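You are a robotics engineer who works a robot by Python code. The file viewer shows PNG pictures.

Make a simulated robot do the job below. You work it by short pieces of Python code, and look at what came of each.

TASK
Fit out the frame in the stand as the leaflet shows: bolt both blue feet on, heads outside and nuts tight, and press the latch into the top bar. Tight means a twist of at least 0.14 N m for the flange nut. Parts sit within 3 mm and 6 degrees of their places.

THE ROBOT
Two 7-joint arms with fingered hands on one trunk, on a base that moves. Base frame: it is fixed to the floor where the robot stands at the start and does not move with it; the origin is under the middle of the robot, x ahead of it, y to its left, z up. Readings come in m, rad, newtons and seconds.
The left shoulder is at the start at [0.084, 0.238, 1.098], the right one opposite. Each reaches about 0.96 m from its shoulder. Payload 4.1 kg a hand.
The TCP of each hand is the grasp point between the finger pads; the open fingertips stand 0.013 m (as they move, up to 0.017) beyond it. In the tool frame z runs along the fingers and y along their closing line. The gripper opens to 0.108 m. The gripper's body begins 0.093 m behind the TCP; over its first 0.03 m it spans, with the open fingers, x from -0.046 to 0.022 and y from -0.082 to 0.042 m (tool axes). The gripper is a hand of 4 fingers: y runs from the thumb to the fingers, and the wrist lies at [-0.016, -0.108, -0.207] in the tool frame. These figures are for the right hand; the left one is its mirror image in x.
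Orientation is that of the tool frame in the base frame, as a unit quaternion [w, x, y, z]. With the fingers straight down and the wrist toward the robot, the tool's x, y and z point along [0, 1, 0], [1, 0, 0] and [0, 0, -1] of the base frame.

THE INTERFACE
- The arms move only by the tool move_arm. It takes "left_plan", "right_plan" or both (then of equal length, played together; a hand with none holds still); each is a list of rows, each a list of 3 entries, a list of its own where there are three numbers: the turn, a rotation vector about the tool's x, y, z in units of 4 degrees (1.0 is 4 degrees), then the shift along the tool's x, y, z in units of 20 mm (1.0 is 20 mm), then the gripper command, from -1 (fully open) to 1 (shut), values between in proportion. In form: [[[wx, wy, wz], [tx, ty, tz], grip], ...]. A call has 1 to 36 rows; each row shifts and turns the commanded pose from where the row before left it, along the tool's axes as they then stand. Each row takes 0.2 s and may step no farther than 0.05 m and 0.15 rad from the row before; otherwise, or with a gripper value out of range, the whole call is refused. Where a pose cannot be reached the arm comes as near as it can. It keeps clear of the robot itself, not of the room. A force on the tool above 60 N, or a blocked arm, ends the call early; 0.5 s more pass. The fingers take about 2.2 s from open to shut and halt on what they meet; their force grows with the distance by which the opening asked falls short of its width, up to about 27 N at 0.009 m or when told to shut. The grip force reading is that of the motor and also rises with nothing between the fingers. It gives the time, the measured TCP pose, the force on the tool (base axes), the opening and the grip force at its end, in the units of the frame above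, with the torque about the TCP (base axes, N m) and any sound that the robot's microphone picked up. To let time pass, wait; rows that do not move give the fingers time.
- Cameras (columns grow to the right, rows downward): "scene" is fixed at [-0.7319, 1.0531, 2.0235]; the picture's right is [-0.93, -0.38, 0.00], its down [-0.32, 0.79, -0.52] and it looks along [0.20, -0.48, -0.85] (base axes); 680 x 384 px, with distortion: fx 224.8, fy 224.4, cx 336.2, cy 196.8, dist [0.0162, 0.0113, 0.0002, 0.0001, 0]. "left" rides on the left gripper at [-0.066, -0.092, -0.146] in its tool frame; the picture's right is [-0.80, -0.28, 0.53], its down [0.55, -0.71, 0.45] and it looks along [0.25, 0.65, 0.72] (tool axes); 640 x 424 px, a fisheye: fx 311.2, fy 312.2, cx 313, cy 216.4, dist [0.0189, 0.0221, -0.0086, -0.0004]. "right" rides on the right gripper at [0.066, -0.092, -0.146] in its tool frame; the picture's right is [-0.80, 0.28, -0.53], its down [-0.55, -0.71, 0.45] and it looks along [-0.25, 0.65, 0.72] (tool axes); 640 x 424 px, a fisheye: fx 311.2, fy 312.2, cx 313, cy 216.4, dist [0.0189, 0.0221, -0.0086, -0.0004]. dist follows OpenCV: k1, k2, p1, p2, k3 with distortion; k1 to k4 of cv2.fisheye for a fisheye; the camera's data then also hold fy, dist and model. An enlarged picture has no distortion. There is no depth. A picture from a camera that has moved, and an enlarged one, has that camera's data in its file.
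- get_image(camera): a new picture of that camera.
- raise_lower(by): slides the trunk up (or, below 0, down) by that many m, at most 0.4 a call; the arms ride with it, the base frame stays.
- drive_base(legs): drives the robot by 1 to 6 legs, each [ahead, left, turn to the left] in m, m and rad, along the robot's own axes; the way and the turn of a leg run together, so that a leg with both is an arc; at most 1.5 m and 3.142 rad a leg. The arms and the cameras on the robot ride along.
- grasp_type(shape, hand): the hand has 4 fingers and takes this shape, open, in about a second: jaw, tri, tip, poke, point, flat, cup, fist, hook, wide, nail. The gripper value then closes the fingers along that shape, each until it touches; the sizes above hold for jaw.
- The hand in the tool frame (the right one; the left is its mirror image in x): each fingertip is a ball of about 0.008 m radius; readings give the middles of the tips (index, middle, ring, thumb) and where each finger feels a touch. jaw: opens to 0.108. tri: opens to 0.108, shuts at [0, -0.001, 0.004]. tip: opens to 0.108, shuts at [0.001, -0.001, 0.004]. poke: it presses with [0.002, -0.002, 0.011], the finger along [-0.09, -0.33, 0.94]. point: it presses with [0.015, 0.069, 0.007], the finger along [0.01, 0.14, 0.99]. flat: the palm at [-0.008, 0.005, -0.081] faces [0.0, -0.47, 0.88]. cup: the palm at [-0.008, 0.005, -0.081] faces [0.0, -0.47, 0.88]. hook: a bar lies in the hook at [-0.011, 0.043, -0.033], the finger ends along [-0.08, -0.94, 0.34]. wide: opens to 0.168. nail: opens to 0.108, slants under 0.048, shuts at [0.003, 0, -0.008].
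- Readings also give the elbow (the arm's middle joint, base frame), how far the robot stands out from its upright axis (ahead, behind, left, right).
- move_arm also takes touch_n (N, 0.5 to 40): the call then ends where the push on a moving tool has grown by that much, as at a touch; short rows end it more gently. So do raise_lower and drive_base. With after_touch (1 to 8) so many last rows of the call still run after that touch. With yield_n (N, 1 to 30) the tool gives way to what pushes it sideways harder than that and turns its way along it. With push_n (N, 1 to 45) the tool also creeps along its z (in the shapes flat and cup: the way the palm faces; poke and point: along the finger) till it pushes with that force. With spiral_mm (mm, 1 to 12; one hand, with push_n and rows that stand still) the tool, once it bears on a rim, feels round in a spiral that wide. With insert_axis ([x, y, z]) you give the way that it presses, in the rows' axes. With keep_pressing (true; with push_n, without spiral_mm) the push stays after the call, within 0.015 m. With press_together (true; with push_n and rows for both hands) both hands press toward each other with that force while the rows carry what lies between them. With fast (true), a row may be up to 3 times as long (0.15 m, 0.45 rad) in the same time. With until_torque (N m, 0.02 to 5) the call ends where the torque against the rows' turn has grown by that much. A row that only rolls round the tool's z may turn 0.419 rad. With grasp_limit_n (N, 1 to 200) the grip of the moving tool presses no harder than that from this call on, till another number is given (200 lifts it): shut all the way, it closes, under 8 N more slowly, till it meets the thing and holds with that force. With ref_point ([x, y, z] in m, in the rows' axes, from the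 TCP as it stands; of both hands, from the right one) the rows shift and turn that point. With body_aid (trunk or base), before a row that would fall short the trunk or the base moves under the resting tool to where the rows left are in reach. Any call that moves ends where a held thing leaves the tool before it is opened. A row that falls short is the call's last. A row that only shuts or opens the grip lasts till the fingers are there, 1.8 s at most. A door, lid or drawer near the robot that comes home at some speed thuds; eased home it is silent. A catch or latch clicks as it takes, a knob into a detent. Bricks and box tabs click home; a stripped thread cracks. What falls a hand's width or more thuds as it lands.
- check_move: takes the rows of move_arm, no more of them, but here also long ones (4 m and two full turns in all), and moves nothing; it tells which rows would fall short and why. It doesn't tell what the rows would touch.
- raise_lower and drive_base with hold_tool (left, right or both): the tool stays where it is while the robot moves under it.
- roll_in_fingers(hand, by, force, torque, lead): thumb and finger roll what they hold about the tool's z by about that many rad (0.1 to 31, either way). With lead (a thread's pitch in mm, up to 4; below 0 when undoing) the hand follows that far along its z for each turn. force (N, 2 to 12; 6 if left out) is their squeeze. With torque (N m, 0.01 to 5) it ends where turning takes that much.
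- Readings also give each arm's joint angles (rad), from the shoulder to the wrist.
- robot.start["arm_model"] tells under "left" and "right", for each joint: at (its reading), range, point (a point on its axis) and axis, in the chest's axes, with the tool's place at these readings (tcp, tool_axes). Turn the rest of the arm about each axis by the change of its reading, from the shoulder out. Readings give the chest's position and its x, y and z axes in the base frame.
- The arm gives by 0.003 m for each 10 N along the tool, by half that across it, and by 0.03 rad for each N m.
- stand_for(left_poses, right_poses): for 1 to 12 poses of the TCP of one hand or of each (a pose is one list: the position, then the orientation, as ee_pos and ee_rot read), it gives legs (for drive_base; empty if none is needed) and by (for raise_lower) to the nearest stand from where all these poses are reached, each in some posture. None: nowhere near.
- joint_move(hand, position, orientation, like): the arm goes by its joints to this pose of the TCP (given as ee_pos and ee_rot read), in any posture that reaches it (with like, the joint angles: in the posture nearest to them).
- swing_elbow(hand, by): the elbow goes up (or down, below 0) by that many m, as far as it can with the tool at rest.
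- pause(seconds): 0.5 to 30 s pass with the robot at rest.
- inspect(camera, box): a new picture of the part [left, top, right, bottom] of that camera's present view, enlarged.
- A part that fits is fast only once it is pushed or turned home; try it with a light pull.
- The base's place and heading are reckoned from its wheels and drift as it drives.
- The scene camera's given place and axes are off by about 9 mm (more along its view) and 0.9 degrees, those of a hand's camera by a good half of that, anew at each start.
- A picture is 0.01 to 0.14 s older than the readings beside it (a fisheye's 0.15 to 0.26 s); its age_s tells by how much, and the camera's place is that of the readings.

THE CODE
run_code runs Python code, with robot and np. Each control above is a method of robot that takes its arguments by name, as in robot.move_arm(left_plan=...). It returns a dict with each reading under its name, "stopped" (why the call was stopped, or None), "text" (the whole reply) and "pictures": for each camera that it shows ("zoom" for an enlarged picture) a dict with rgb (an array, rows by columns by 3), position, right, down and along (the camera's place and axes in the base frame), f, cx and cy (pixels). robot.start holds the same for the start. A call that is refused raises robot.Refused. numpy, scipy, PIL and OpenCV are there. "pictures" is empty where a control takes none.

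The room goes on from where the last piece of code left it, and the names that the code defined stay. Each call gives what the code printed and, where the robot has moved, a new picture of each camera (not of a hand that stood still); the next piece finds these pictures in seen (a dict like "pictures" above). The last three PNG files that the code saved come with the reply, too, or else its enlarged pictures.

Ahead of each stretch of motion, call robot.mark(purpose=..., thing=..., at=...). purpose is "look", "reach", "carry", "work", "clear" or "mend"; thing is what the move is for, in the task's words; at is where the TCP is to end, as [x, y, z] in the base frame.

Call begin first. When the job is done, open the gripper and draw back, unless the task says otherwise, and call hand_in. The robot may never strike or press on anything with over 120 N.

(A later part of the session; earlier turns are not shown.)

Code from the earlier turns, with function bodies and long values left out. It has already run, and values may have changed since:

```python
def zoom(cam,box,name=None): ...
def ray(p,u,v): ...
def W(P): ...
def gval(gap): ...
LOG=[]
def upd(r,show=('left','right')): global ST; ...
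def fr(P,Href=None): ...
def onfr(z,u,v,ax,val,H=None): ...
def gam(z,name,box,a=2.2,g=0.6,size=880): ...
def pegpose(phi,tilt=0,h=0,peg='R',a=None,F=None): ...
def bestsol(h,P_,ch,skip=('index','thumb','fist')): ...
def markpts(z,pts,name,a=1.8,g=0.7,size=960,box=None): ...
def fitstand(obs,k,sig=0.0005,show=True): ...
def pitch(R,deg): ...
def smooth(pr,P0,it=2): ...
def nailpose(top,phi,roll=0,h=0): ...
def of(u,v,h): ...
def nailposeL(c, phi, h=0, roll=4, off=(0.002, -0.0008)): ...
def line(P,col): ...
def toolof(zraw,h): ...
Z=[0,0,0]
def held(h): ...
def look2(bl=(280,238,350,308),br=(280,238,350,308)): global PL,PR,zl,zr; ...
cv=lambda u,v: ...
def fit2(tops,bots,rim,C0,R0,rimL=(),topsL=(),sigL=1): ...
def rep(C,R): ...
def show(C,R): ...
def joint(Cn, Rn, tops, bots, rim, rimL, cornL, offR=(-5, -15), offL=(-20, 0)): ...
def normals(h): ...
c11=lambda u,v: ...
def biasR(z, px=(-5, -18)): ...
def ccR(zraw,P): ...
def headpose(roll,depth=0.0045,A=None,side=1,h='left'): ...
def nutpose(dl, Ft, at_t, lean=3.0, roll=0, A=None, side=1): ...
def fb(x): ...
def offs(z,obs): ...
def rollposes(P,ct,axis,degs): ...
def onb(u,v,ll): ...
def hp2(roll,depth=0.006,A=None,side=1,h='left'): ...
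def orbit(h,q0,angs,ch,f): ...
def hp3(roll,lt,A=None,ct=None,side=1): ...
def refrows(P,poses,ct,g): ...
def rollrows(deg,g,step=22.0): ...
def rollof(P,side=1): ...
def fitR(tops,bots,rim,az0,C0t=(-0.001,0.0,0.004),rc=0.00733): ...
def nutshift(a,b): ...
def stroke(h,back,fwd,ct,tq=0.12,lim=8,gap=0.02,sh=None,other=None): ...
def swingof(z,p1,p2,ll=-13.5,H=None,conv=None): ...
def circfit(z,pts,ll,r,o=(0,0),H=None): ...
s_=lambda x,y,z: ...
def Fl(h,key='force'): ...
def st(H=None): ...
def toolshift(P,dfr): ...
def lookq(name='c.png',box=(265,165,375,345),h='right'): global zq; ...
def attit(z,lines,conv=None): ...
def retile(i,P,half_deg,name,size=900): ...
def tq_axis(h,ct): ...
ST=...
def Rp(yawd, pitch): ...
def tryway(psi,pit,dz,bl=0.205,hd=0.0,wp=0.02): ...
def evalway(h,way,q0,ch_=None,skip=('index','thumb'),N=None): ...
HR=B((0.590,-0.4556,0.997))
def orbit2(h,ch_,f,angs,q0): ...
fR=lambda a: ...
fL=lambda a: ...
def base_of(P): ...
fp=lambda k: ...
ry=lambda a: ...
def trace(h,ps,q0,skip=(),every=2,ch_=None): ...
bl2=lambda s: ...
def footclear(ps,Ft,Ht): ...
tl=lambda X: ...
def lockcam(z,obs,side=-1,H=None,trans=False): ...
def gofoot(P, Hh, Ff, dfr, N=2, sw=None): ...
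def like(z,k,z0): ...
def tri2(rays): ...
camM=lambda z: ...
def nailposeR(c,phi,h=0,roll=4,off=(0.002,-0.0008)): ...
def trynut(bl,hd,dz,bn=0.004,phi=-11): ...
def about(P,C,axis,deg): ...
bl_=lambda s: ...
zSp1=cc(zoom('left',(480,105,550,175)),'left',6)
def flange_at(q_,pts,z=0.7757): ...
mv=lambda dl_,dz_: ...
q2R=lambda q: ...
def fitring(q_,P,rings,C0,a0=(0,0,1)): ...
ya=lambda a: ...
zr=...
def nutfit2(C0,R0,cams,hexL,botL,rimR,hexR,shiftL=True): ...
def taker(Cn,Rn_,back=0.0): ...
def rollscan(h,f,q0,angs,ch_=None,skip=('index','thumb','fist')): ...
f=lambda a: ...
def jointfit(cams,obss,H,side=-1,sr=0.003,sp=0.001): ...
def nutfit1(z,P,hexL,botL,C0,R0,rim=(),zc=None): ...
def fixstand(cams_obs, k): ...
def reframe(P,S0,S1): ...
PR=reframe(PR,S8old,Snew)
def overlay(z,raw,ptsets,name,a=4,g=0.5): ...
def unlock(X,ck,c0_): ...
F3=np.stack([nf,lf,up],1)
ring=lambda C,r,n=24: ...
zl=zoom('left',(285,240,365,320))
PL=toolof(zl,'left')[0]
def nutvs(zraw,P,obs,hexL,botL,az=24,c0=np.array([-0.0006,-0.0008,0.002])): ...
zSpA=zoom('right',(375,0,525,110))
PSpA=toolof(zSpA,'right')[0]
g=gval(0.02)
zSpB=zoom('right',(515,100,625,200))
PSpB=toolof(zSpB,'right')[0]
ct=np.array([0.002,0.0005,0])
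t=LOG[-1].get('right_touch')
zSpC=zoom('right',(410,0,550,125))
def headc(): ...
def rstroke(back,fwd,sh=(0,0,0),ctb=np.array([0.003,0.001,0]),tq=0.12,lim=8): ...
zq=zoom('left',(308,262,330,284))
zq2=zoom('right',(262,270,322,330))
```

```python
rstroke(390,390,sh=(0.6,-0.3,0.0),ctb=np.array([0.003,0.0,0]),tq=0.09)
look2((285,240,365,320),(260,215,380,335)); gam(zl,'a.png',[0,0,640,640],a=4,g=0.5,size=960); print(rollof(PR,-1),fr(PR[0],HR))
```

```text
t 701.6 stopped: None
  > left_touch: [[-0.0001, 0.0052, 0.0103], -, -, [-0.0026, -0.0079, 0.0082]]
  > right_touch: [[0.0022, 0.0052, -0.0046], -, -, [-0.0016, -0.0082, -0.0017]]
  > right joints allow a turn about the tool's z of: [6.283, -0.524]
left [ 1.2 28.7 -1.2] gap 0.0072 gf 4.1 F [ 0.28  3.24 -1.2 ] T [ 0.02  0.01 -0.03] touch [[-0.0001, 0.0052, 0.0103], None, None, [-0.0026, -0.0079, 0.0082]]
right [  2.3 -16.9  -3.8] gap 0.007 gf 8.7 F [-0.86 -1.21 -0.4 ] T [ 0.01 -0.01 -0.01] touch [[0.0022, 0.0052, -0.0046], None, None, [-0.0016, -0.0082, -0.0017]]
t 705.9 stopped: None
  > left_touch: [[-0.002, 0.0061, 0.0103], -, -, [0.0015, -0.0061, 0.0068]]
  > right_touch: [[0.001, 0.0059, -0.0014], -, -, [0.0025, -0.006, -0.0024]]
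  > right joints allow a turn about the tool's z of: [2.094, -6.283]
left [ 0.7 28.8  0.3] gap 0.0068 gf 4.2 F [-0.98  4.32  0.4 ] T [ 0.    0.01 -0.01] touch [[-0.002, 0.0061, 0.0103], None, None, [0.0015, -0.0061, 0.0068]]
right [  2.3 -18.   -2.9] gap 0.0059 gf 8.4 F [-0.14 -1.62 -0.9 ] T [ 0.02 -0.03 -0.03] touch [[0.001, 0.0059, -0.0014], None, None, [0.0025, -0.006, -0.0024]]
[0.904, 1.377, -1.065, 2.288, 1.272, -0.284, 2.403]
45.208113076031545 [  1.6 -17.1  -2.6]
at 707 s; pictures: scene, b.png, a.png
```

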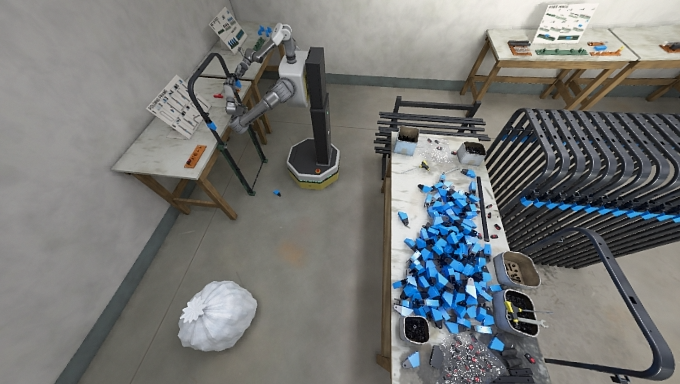

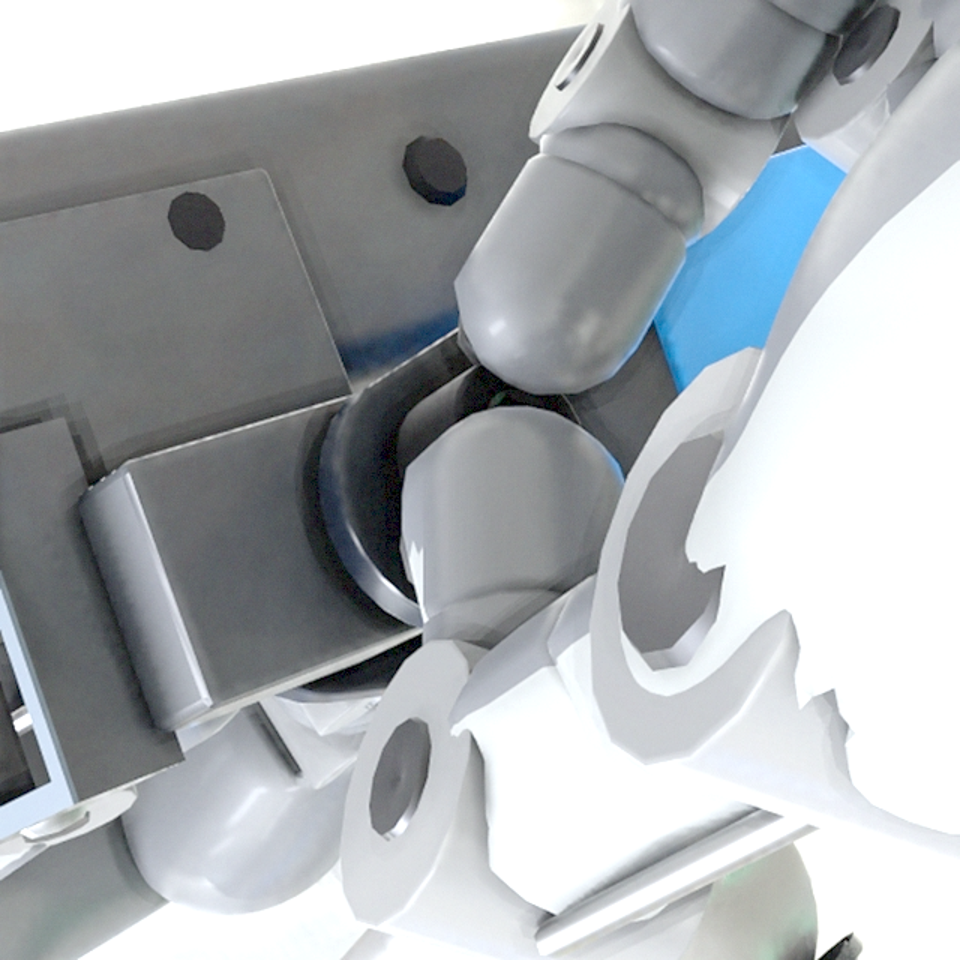

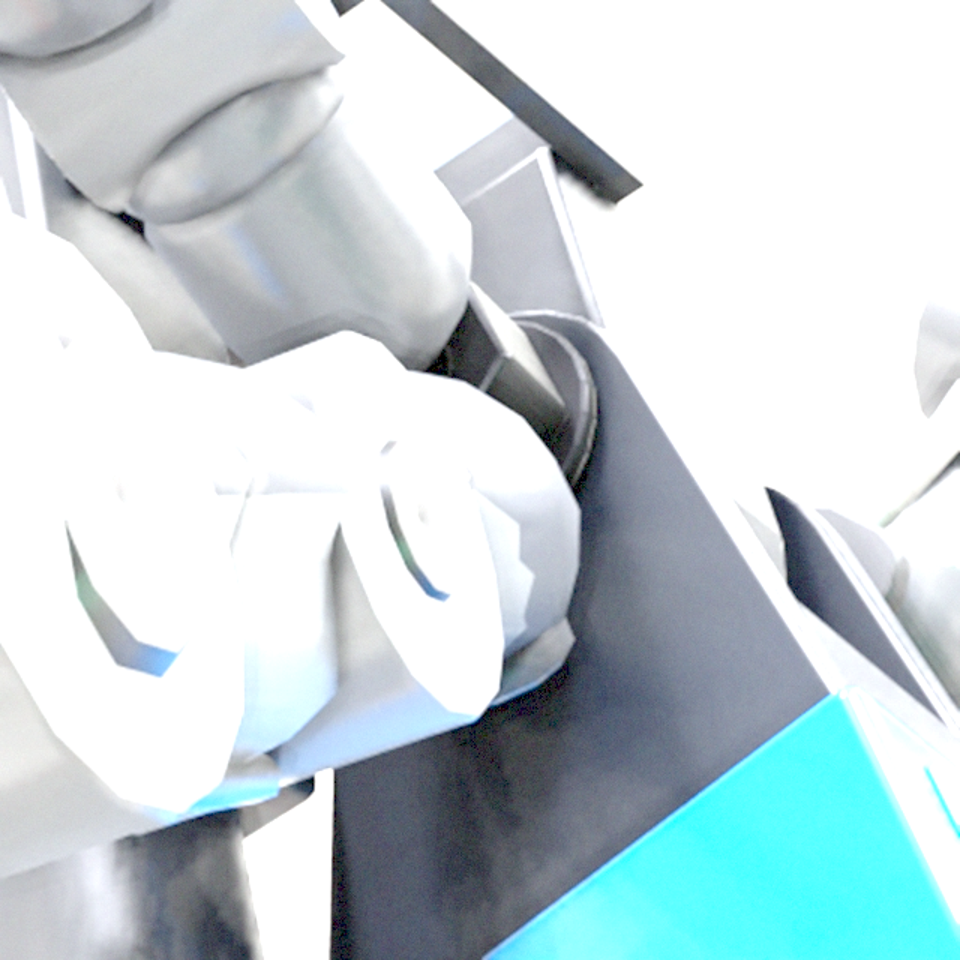

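```python
r=upd(robot.move_arm(left_plan=[[Z,s_(0,0,0.8),gval(0.004)]]*2+[[Z,Z,gval(0.004)]]*2,grasp_limit_n=7,push_n=12,keep_pressing=True),show=()); st(HR)
rows=[[Z,Z,g]]+rollrows(-390,g,23.5)+[[Z,s_(-0.3,0,-0.8),g]]
r=upd(robot.move_arm(right_plan=rows,ref_point=[0.002,0,0]),show=()); st(HR)
look2((285,240,365,320),(275,230,365,320)); gam(zl,'a.png',[0,0,640,640],a=4,g=0.5,size=960); print(rollof(PR,-1),fr(PR[0],HR))
```

```text
t 711.4 stopped: None
  > left_touch: [[-0.0018, 0.0053, 0.0109], -, -, [0.0, -0.0059, 0.0067]]
  > right_touch: [[0.0014, 0.0054, -0.0023], -, -, [0.0029, -0.0059, -0.0018]]
  > left joints allow a turn about the tool's z of: [6.283, -4.538]
left [ 0.6 28.9 -0.9] gap 0.0064 gf 5.2 F [-0.19 11.99  0.2 ] T [-0.04  0.01 -0.05] touch [[-0.0018, 0.0053, 0.0109], None, None, [0.0, -0.0059, 0.0067]]
right [  4.1 -18.7  -2.2] gap 0.0066 gf 7.9 F [-0.42 -6.73 -1.6 ] T [-0.03  0.01  0.  ] touch [[0.0014, 0.0054, -0.0023], None, None, [0.0029, -0.0059, -0.0018]]
t 717.4 stopped: None
  > left_touch: [[-0.0004, 0.0048, 0.0102], -, -, [-0.0008, -0.0062, 0.0072]]
  > right joints allow a turn about the tool's z of: [6.283, -0.524]
left [ 0.7 28.5 -1.1] gap 0.0056 gf 5.0 F [-0.22 12.62 -0.9 ] T [-0.    0.02  0.  ] touch [[-0.0004, 0.0048, 0.0102], None, None, [-0.0008, -0.0062, 0.0072]]
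right [  3.4 -16.5  -3.3] gap 0.0207 gf 0.0 F [ 0.05  0.19 -0.7 ] T [ 0.01  0.02 -0.01] touch None
15.062504931737433 [  1.8 -17.3  -3.4]
at 718 s; pictures: scene, right, b.png, a.png
```

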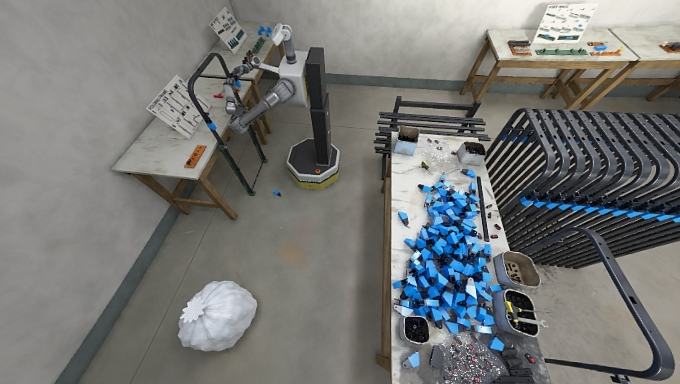

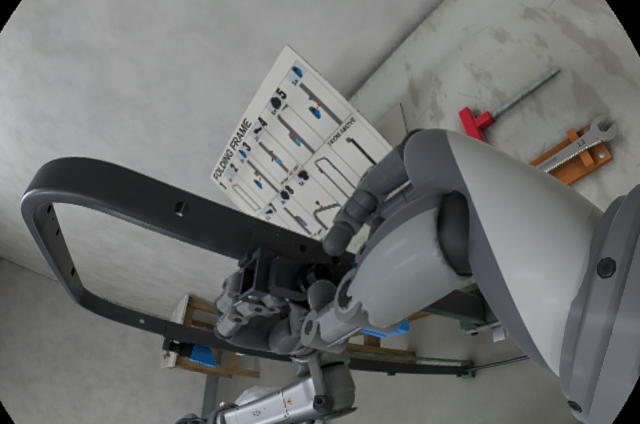

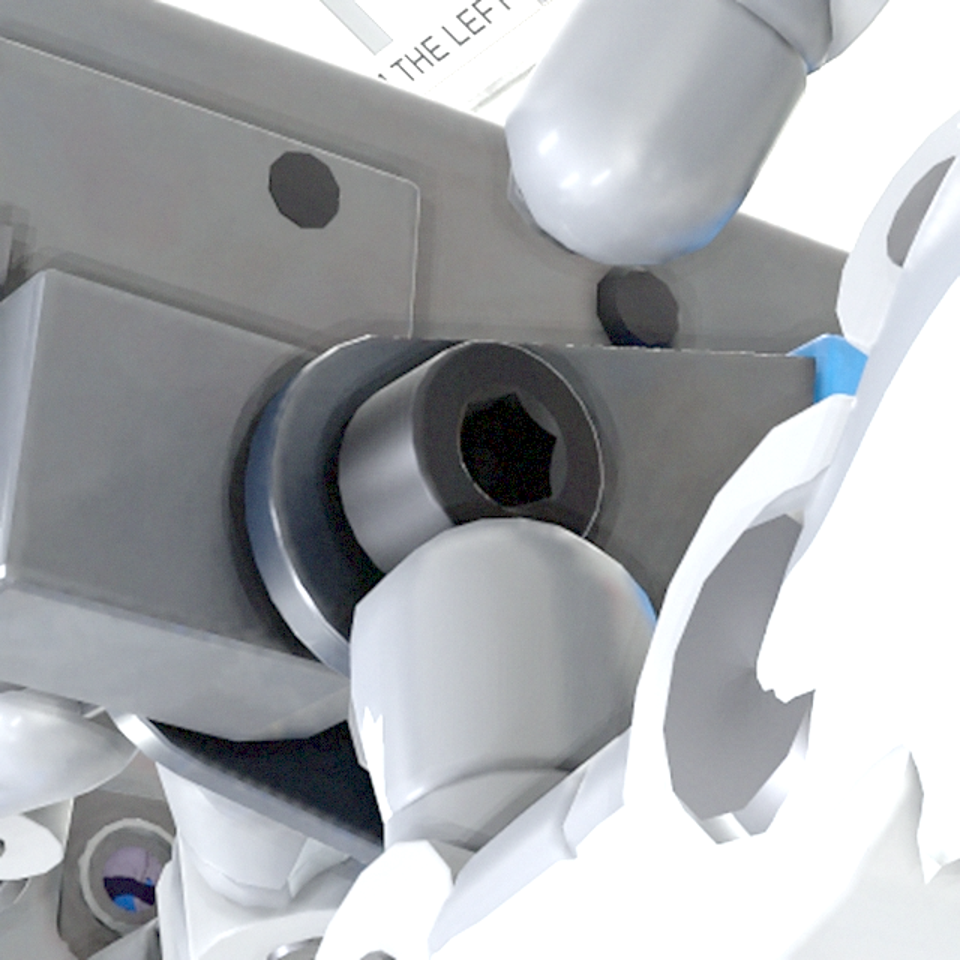

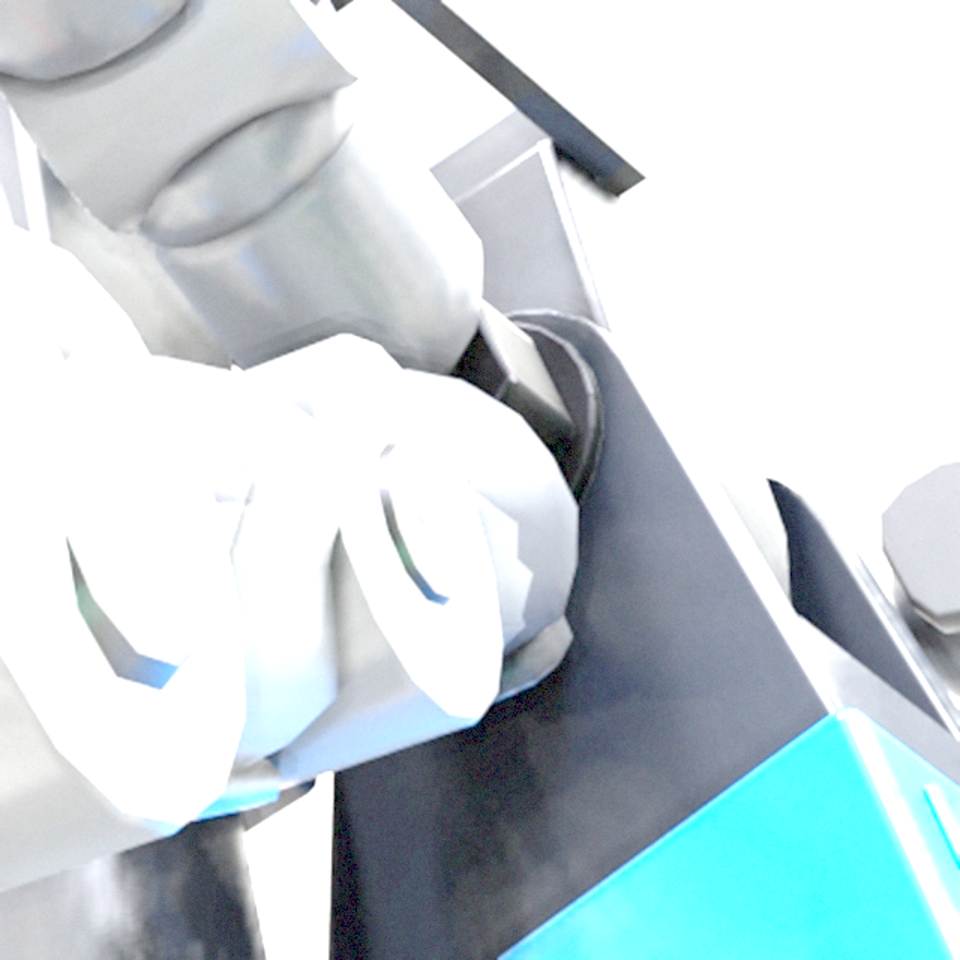

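```python
cR0=ccR(zr,PR); cRk=lockcam(cR0,{'kb':(46,270),'kf':(5,574),'sh':(304,190)})
for dl in (-20.5,-21.5,-22.5):
    X=onfr(cRk,*cv(509,447),1,dl,HR); print(X.round(1),(PR[1].T@(unlock(HR+F3@X*1e-3,cRk,cR0)-PR[0])*1000).round(1))
```

```text
res [0.21 0.11 0.15] rot [ 0.02 -0.13 -0.03] shift [-0.3  0.1 -0.2]
[  0.9 -20.5  -1.2] [ 2.  -1.4 -3.2]
[  0.4 -21.5  -0.5] [ 2.5 -2.  -4.2]
[ -0.1 -22.5   0.1] [ 3.  -2.7 -5.2]
at 718 s; pictures: none, as the robot has not moved
```

```python
r=upd(robot.move_arm(right_plan=[[Z,s_(0.3,-1.6,-1.0),g],[Z,Z,1.0],[Z,Z,1.0]],grasp_limit_n=9),show=()); st(HR)
c=headc()
if c is not None:
    r=upd(robot.move_arm(right_plan=rollrows(390,1.0,23.5),ref_point=list(0.5*(c+np.array([0.002,0.0,0]))),until_torque=0.09),show=()); st(HR); print(ST['right_joint angles'],tq_axis('right',c))
look2((285,240,365,320),(275,230,365,320)); gam(zl,'a.png',[0,0,640,640],a=4,g=0.5,size=960); print(rollof(PR,-1),fr(PR[0],HR))
```

```text
t 723.1 stopped: None
  > left_touch: [[-0.0008, 0.0047, 0.0099], -, -, [0.0001, -0.0069, 0.007]]
  > right_touch: [[0.003, 0.0058, -0.0026], -, -, [-0.0002, -0.0068, -0.0013]]
  > right joints allow a turn about the tool's z of: [6.283, -0.524]
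left [ 0.7 28.6 -1.1] gap 0.0046 gf 4.0 F [-1.31 13.55  0.2 ] T [ 0.01 -0.01 -0.02] touch [[-0.0008, 0.0047, 0.0099], None, None, [0.0001, -0.0069, 0.007]]
right [  1.1 -19.9  -3.1] gap 0.0064 gf 5.4 F [-1.77 -1.89  0.1 ] T [ 0.    0.   -0.01] touch [[0.003, 0.0058, -0.0026], None, None, [-0.0002, -0.0068, -0.0013]]
t 727.4 stopped: None
  > left_touch: [[-0.0023, 0.004, 0.0094], -, -, [-0.0001, -0.007, 0.0063]]
  > right_touch: [[0.0016, 0.0058, 0.0], -, -, [0.0032, -0.0052, 0.0]]
  > right joints allow a turn about the tool's z of: [2.094, -6.283]
left [ 0.5 28.5 -1. ] gap 0.0066 gf 4.9 F [-1.08 12.14 -0.2 ] T [-0.01  0.01 -0.05] touch [[-0.0023, 0.004, 0.0094], None, None, [-0.0001, -0.007, 0.0063]]
right [ -0.6 -19.8  -2.5] gap 0.0032 gf 8.8 F [-2.73 -1.21 -1.8 ] T [-0.01 -0.03  0.  ] touch [[0.0016, 0.0058, 0.0], None, None, [0.0032, -0.0052, 0.0]]
[0.834, 1.365, -0.955, 2.299, 1.309, -0.351, 2.37] (array([-3.2, -0.6, -1.2]), np.float64(-0.026))
45.446637446258265 [ -1.2 -20.1  -1.8]
at 728 s; pictures: scene, right, b.png, a.png
```

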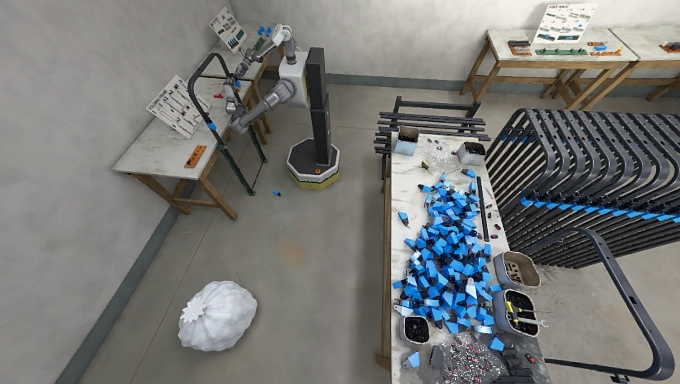

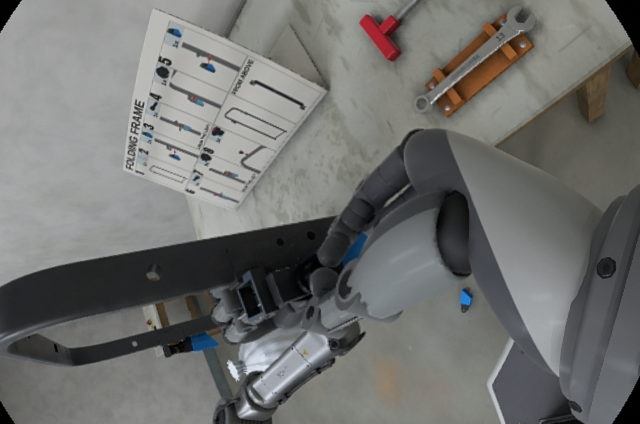

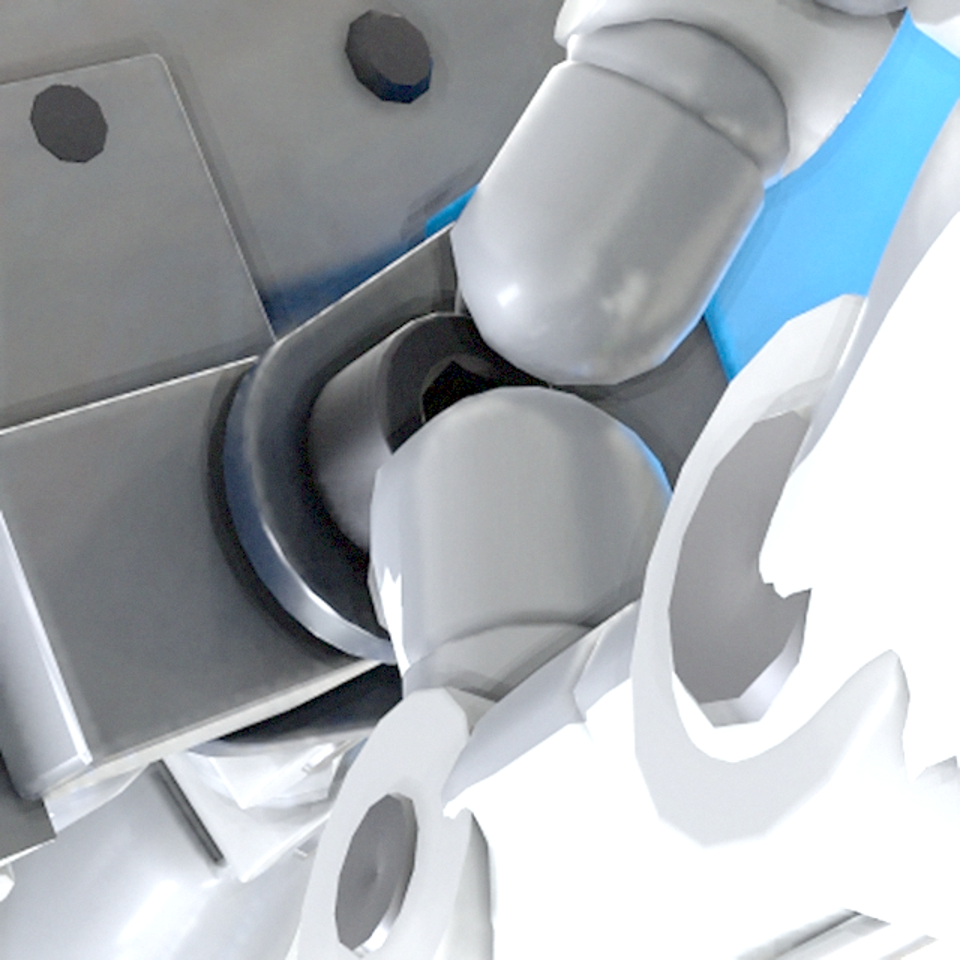

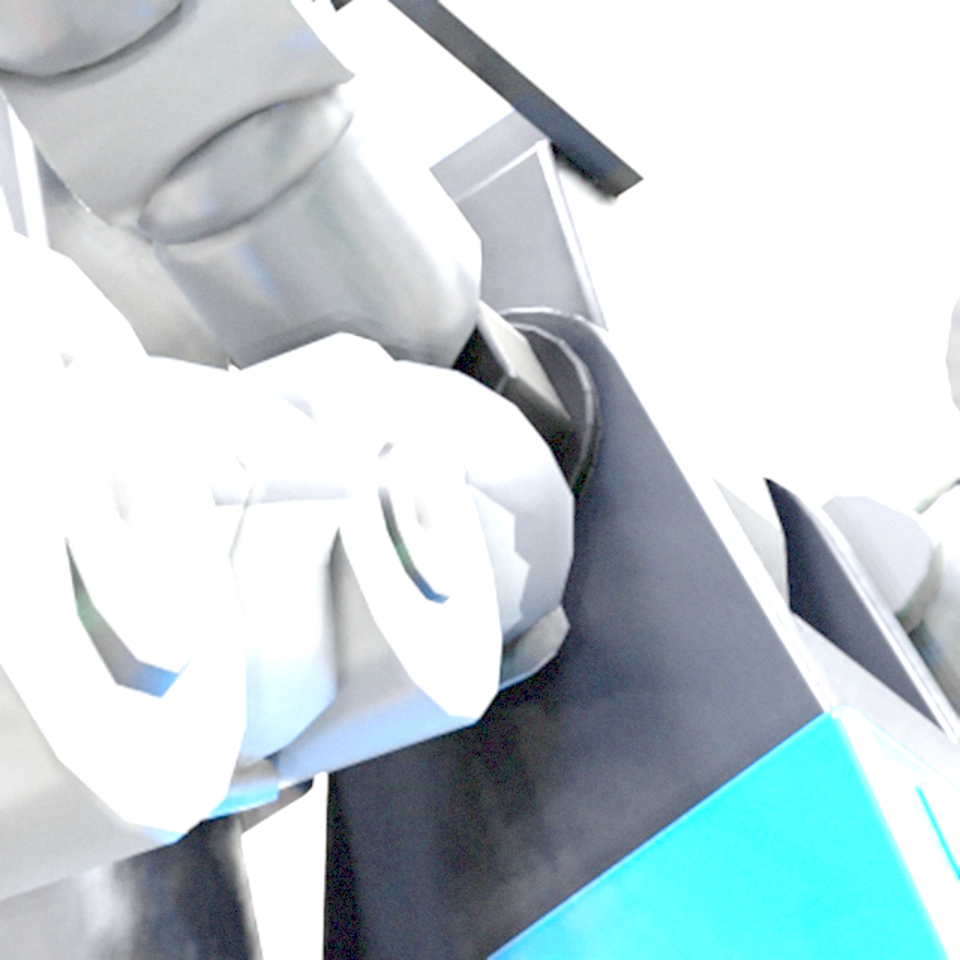

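```python
rstroke(390,390,sh=(0.8,0.3,1.4),ctb=np.array([0.003,0.0003,0]),tq=0.08,lim=9)
print(tq_axis('right',np.array([0.002,0,0])))
look2((285,240,365,320),(275,230,365,320)); gam(zl,'a.png',[0,0,640,640],a=4,g=0.5,size=960); print(rollof(PR,-1),fr(PR[0],HR))
```

```text
t 738.2 stopped: None
  > left_touch: [[-0.0009, 0.0038, 0.0104], -, -, [-0.0006, -0.0083, 0.0067]]
  > right_touch: [[0.0024, 0.0062, -0.0007], -, -, [0.0, -0.0066, -0.0008]]
  > right joints allow a turn about the tool's z of: [6.283, -0.524]
left [ 0.5 28.4 -0.8] gap 0.0063 gf 4.9 F [-0.05 12.88 -0.1 ] T [ 0.07  0.   -0.02] touch [[-0.0009, 0.0038, 0.0104], None, None, [-0.0006, -0.0083, 0.0067]]
right [  3.1 -19.2  -2.7] gap 0.007 gf 4.7 F [-2.26 -2.9  -0.5 ] T [ 0.03 -0.05 -0.02] touch [[0.0024, 0.0062, -0.0007], None, None, [0.0, -0.0066, -0.0008]]
t 742.4 stopped: None
  > left_touch: [[-0.0024, 0.0038, 0.0093], -, -, [0.0004, -0.0064, 0.0068]]
  > right_touch: [[0.0041, 0.0062, 0.0009], -, -, [0.0019, -0.0065, -0.0001]]
  > right joints allow a turn about the tool's z of: [2.094, -6.283]
left [ 0.5 28.7 -1.1] gap 0.0061 gf 5.4 F [-0.72 13.07 -1.  ] T [ 0.03  0.03 -0.02] touch [[-0.0024, 0.0038, 0.0093], None, None, [0.0004, -0.0064, 0.0068]]
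right [  1.3 -18.6  -2.8] gap 0.003 gf 9.1 F [-3.84 -1.11 -0.3 ] T [ 0.04 -0.02 -0.04] touch [[0.0041, 0.0062, 0.0009], None, None, [0.0019, -0.0065, -0.0001]]
[0.935, 1.395, -1.084, 2.293, 1.3, -0.281, 2.395]
(array([-2.9, -2.5, -1.1]), np.float64(-0.016))
45.253728140781845 [ -0.  -19.3  -2.6]
at 743 s; pictures: scene, b.png, a.png
```

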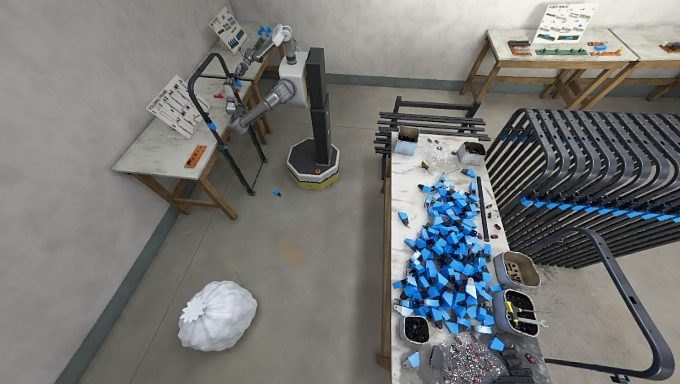

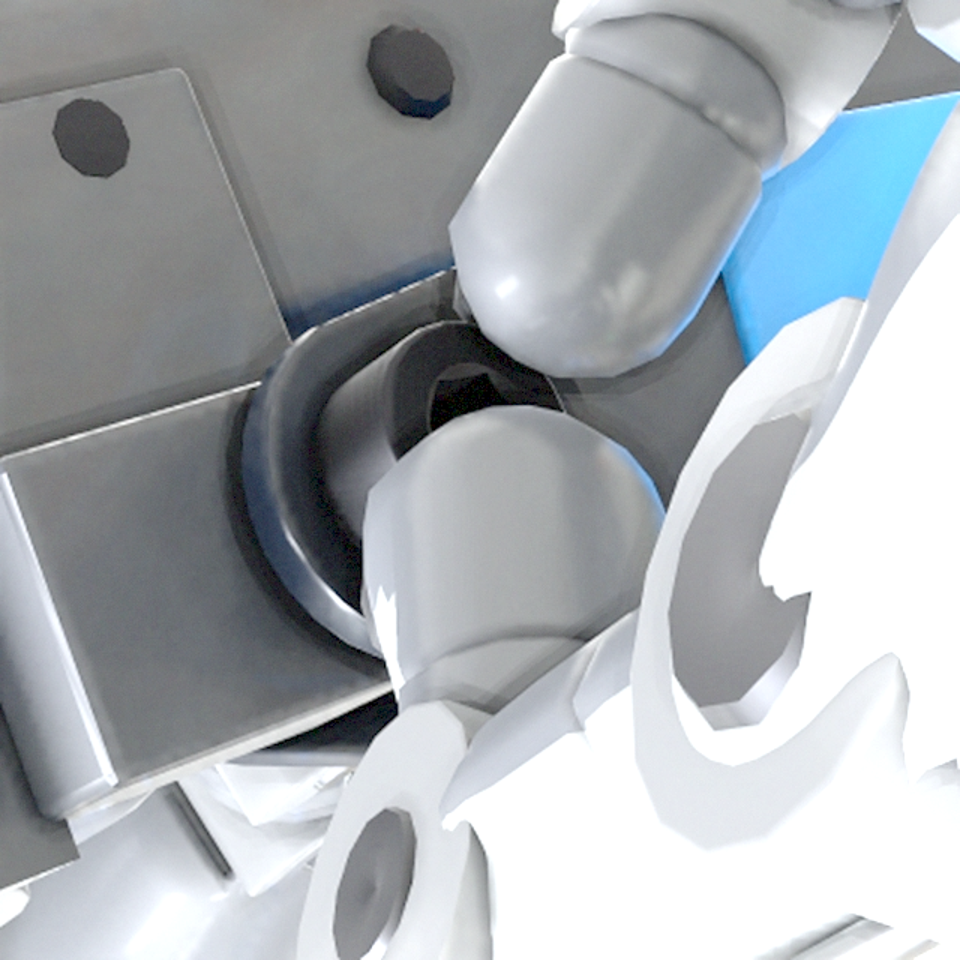

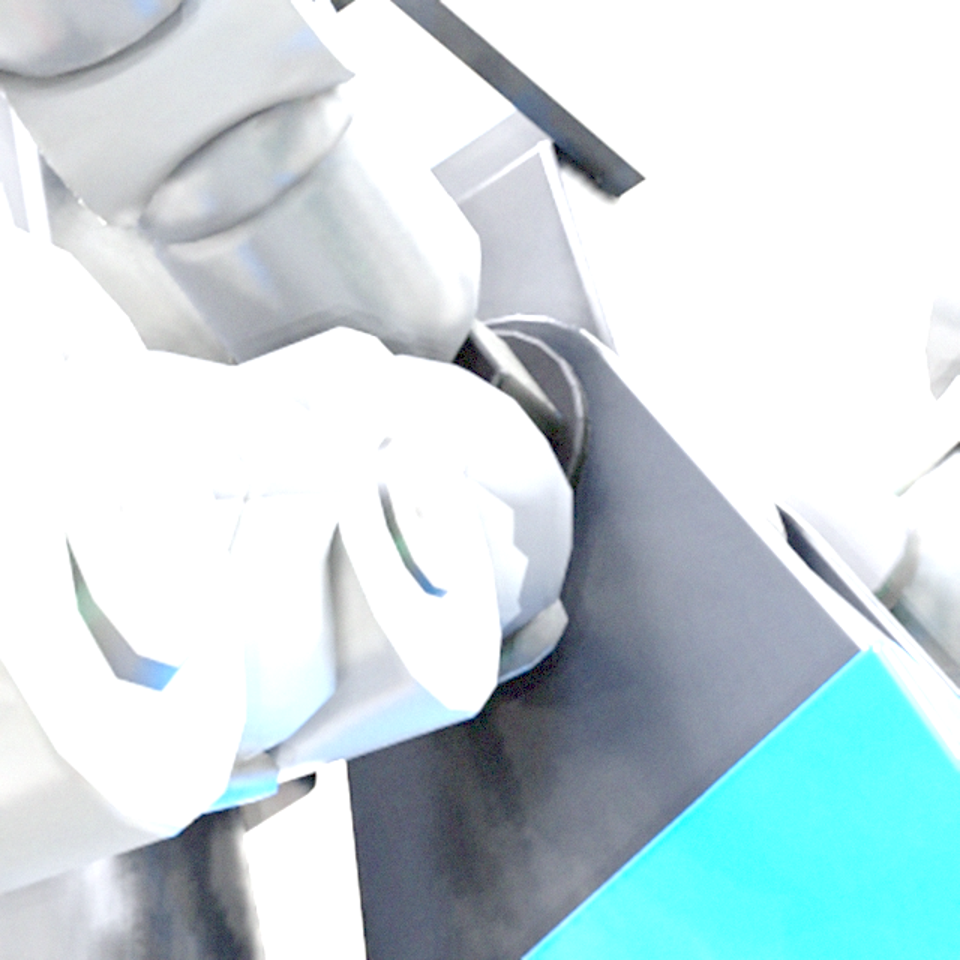

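```python
zSpD=zoom('right',(405,0,545,125)); PSpD=toolof(zSpD,'right')[0]
gam(zSpD,'a.png',[0,0,640,640],a=1.3,g=0.8,size=960); gam(zSpB,'b.png',[0,0,640,640],a=1.3,g=0.8,size=960)
print(zSp1['rgb'].shape,W(zSp1['position'])); gam(zSp1,'c.png',[0,0,640,640],a=1.3,g=0.8,size=960)
```

```text
(640, 640, 3) [0.4952 0.0243 1.1264]
at 747 s; pictures: a.png, b.png, c.png
```

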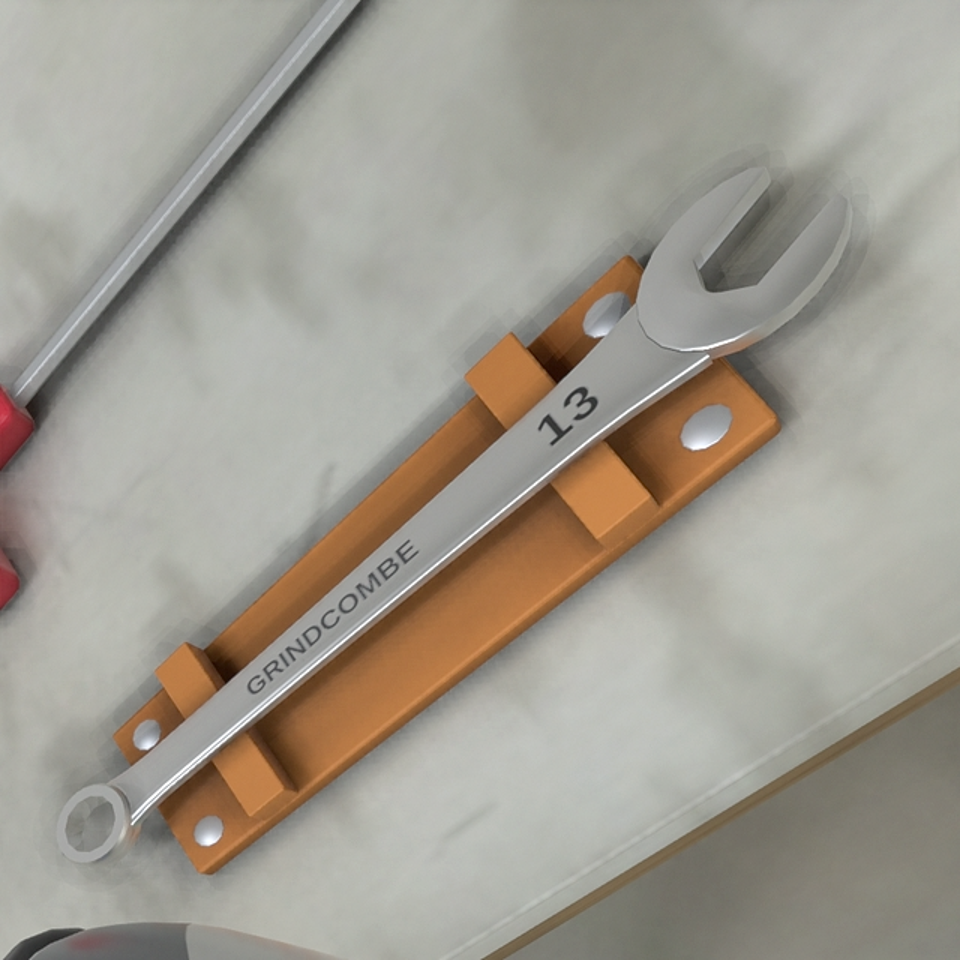

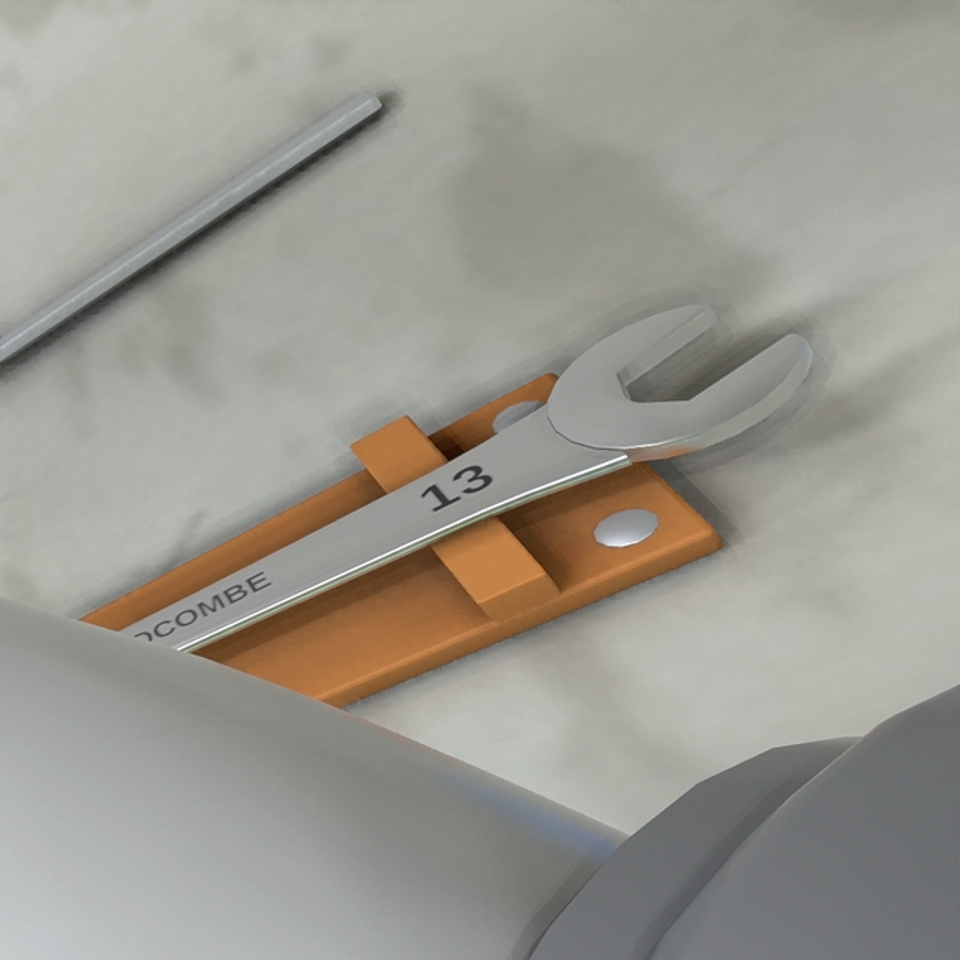

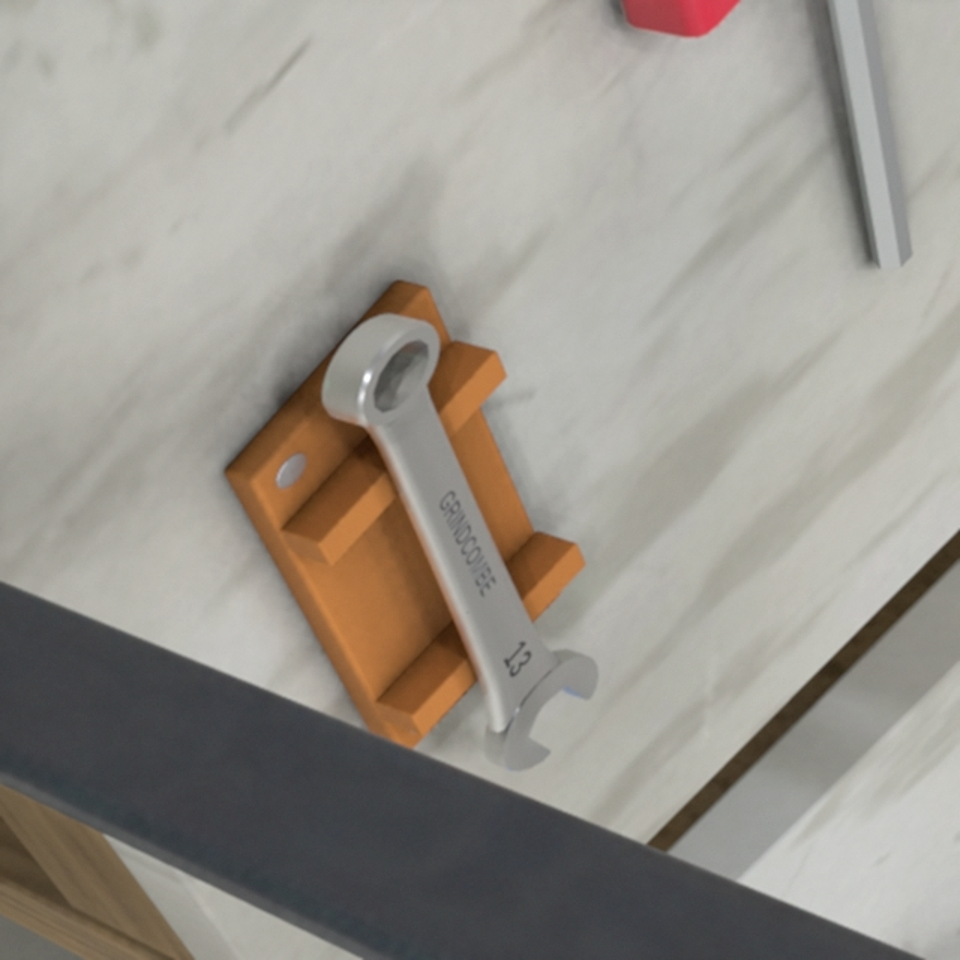

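```python
cD=ccR(zSpD,PSpD); cB=ccR(zSpB,PSpB); cA=ccR(zSpA,PSpA)
pts={'tipA':{'D':(765,166),'B':(704,304)},'tipB':{'D':(838,190),'B':(795,335)},'th1':{'D':(692,255),'B':(615,370),'A':(721,37)},'th3':{'D':(755,286),'B':(690,401),'A':(786,59)},
'one':{'D':(553,427),'B':(440,497),'1':(514,651),'A':(575,237)},'three':{'D':(582,404),'B':(476,478),'1':(521,669),'A':(604,205)},'E':{'D':(408,550),'B':(258,581),'1':(489,588),'A':(429,382)},'G':{'D':(256,685),'1':(447,499),'A':(278,546)},
'ring':{'D':(92,824),'1':(403,375),'A':(114,711)},'rib1a':{'D':(466,377),'B':(351,446),'A':(478,177)},'rib1b':{'D':(512,331),'B':(407,415),'A':(525,123)},'screw':{'D':(706,428),'B':(626,528),'A':(734,223)},'screw3':{'D':(208,831),'1':(291,469),'A':(237,708)}}
CS={'D':cD,'B':cB,'A':cA,'1':zSp1}; SP={}
for k,o in pts.items():
    X,e=tri2([ray(CS[c],*cv(*p)) for c,p in o.items()]); SP[k]=X; s=f'{k} {W(X).round(4)} {e}'
    if '1' in o and len(o)>3:
        X,e=tri2([ray(CS[c],*cv(*p)) for c,p in o.items() if c!='1']); s+=f'  without 1: {W(X).round(4)}'
    print(s)
```

```text
tipA [ 0.7331 -0.6629  0.7922] [np.float64(0.33), np.float64(0.33)]
tipB [ 0.723  -0.6677  0.7856] [np.float64(0.41), np.float64(0.41)]
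th1 [ 0.7297 -0.6497  0.7915] [np.float64(0.33), np.float64(0.77), np.float64(0.8)]
th3 [ 0.7198 -0.6535  0.786 ] [np.float64(0.61), np.float64(0.91), np.float64(0.66)]
one [ 0.7257 -0.6217  0.7854] [np.float64(0.4), np.float64(0.91), np.float64(0.16), np.float64(1.07)]  without 1: [ 0.7262 -0.6217  0.7845]
three [ 0.7247 -0.6271  0.787 ] [np.float64(0.62), np.float64(1.03), np.float64(0.54), np.float64(1.31)]  without 1: [ 0.7256 -0.6271  0.7856]
E [ 0.7265 -0.5924  0.7862] [np.float64(0.64), np.float64(0.46), np.float64(0.4), np.float64(1.09)]  without 1: [ 0.7274 -0.5923  0.7847]
G [ 0.7266 -0.5547  0.7855] [np.float64(0.7), np.float64(0.05), np.float64(0.74)]
ring [ 0.7276 -0.5064  0.7875] [np.float64(1.14), np.float64(0.32), np.float64(0.83)]
rib1a [ 0.7512 -0.6167  0.7805] [np.float64(0.91), np.float64(0.73), np.float64(0.96)]
rib1b [ 0.7511 -0.6262  0.7809] [np.float64(0.7), np.float64(0.7), np.float64(0.88)]
screw [ 0.7104 -0.6381  0.7705] [np.float64(0.79), np.float64(0.85), np.float64(0.89)]
screw3 [ 0.7105 -0.5247  0.7711] [np.float64(0.77), np.float64(0.16), np.float64(0.92)]
at 747 s; pictures: none, as the robot has not moved
```

```python
zHd=zoom('right',(492,0,546,50)); gam(zHd,'a.png',[0,0,640,640],a=1.3,g=0.9,size=960)
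gam(zSpB,'b.png',[330,160,570,400],a=1.3,g=0.9,size=960)
gam(zSp1,'c.png',[290,390,430,530],a=1.3,g=0.9,size=960)
print(W(cD['position']),W(cB['position']),W(cA['position']))
```

```text
[ 0.5739 -0.6196  1.1124] [ 0.5183 -0.6193  1.0891] [ 0.5926 -0.6189  1.114 ]
at 750 s; pictures: a.png, b.png, c.png
```

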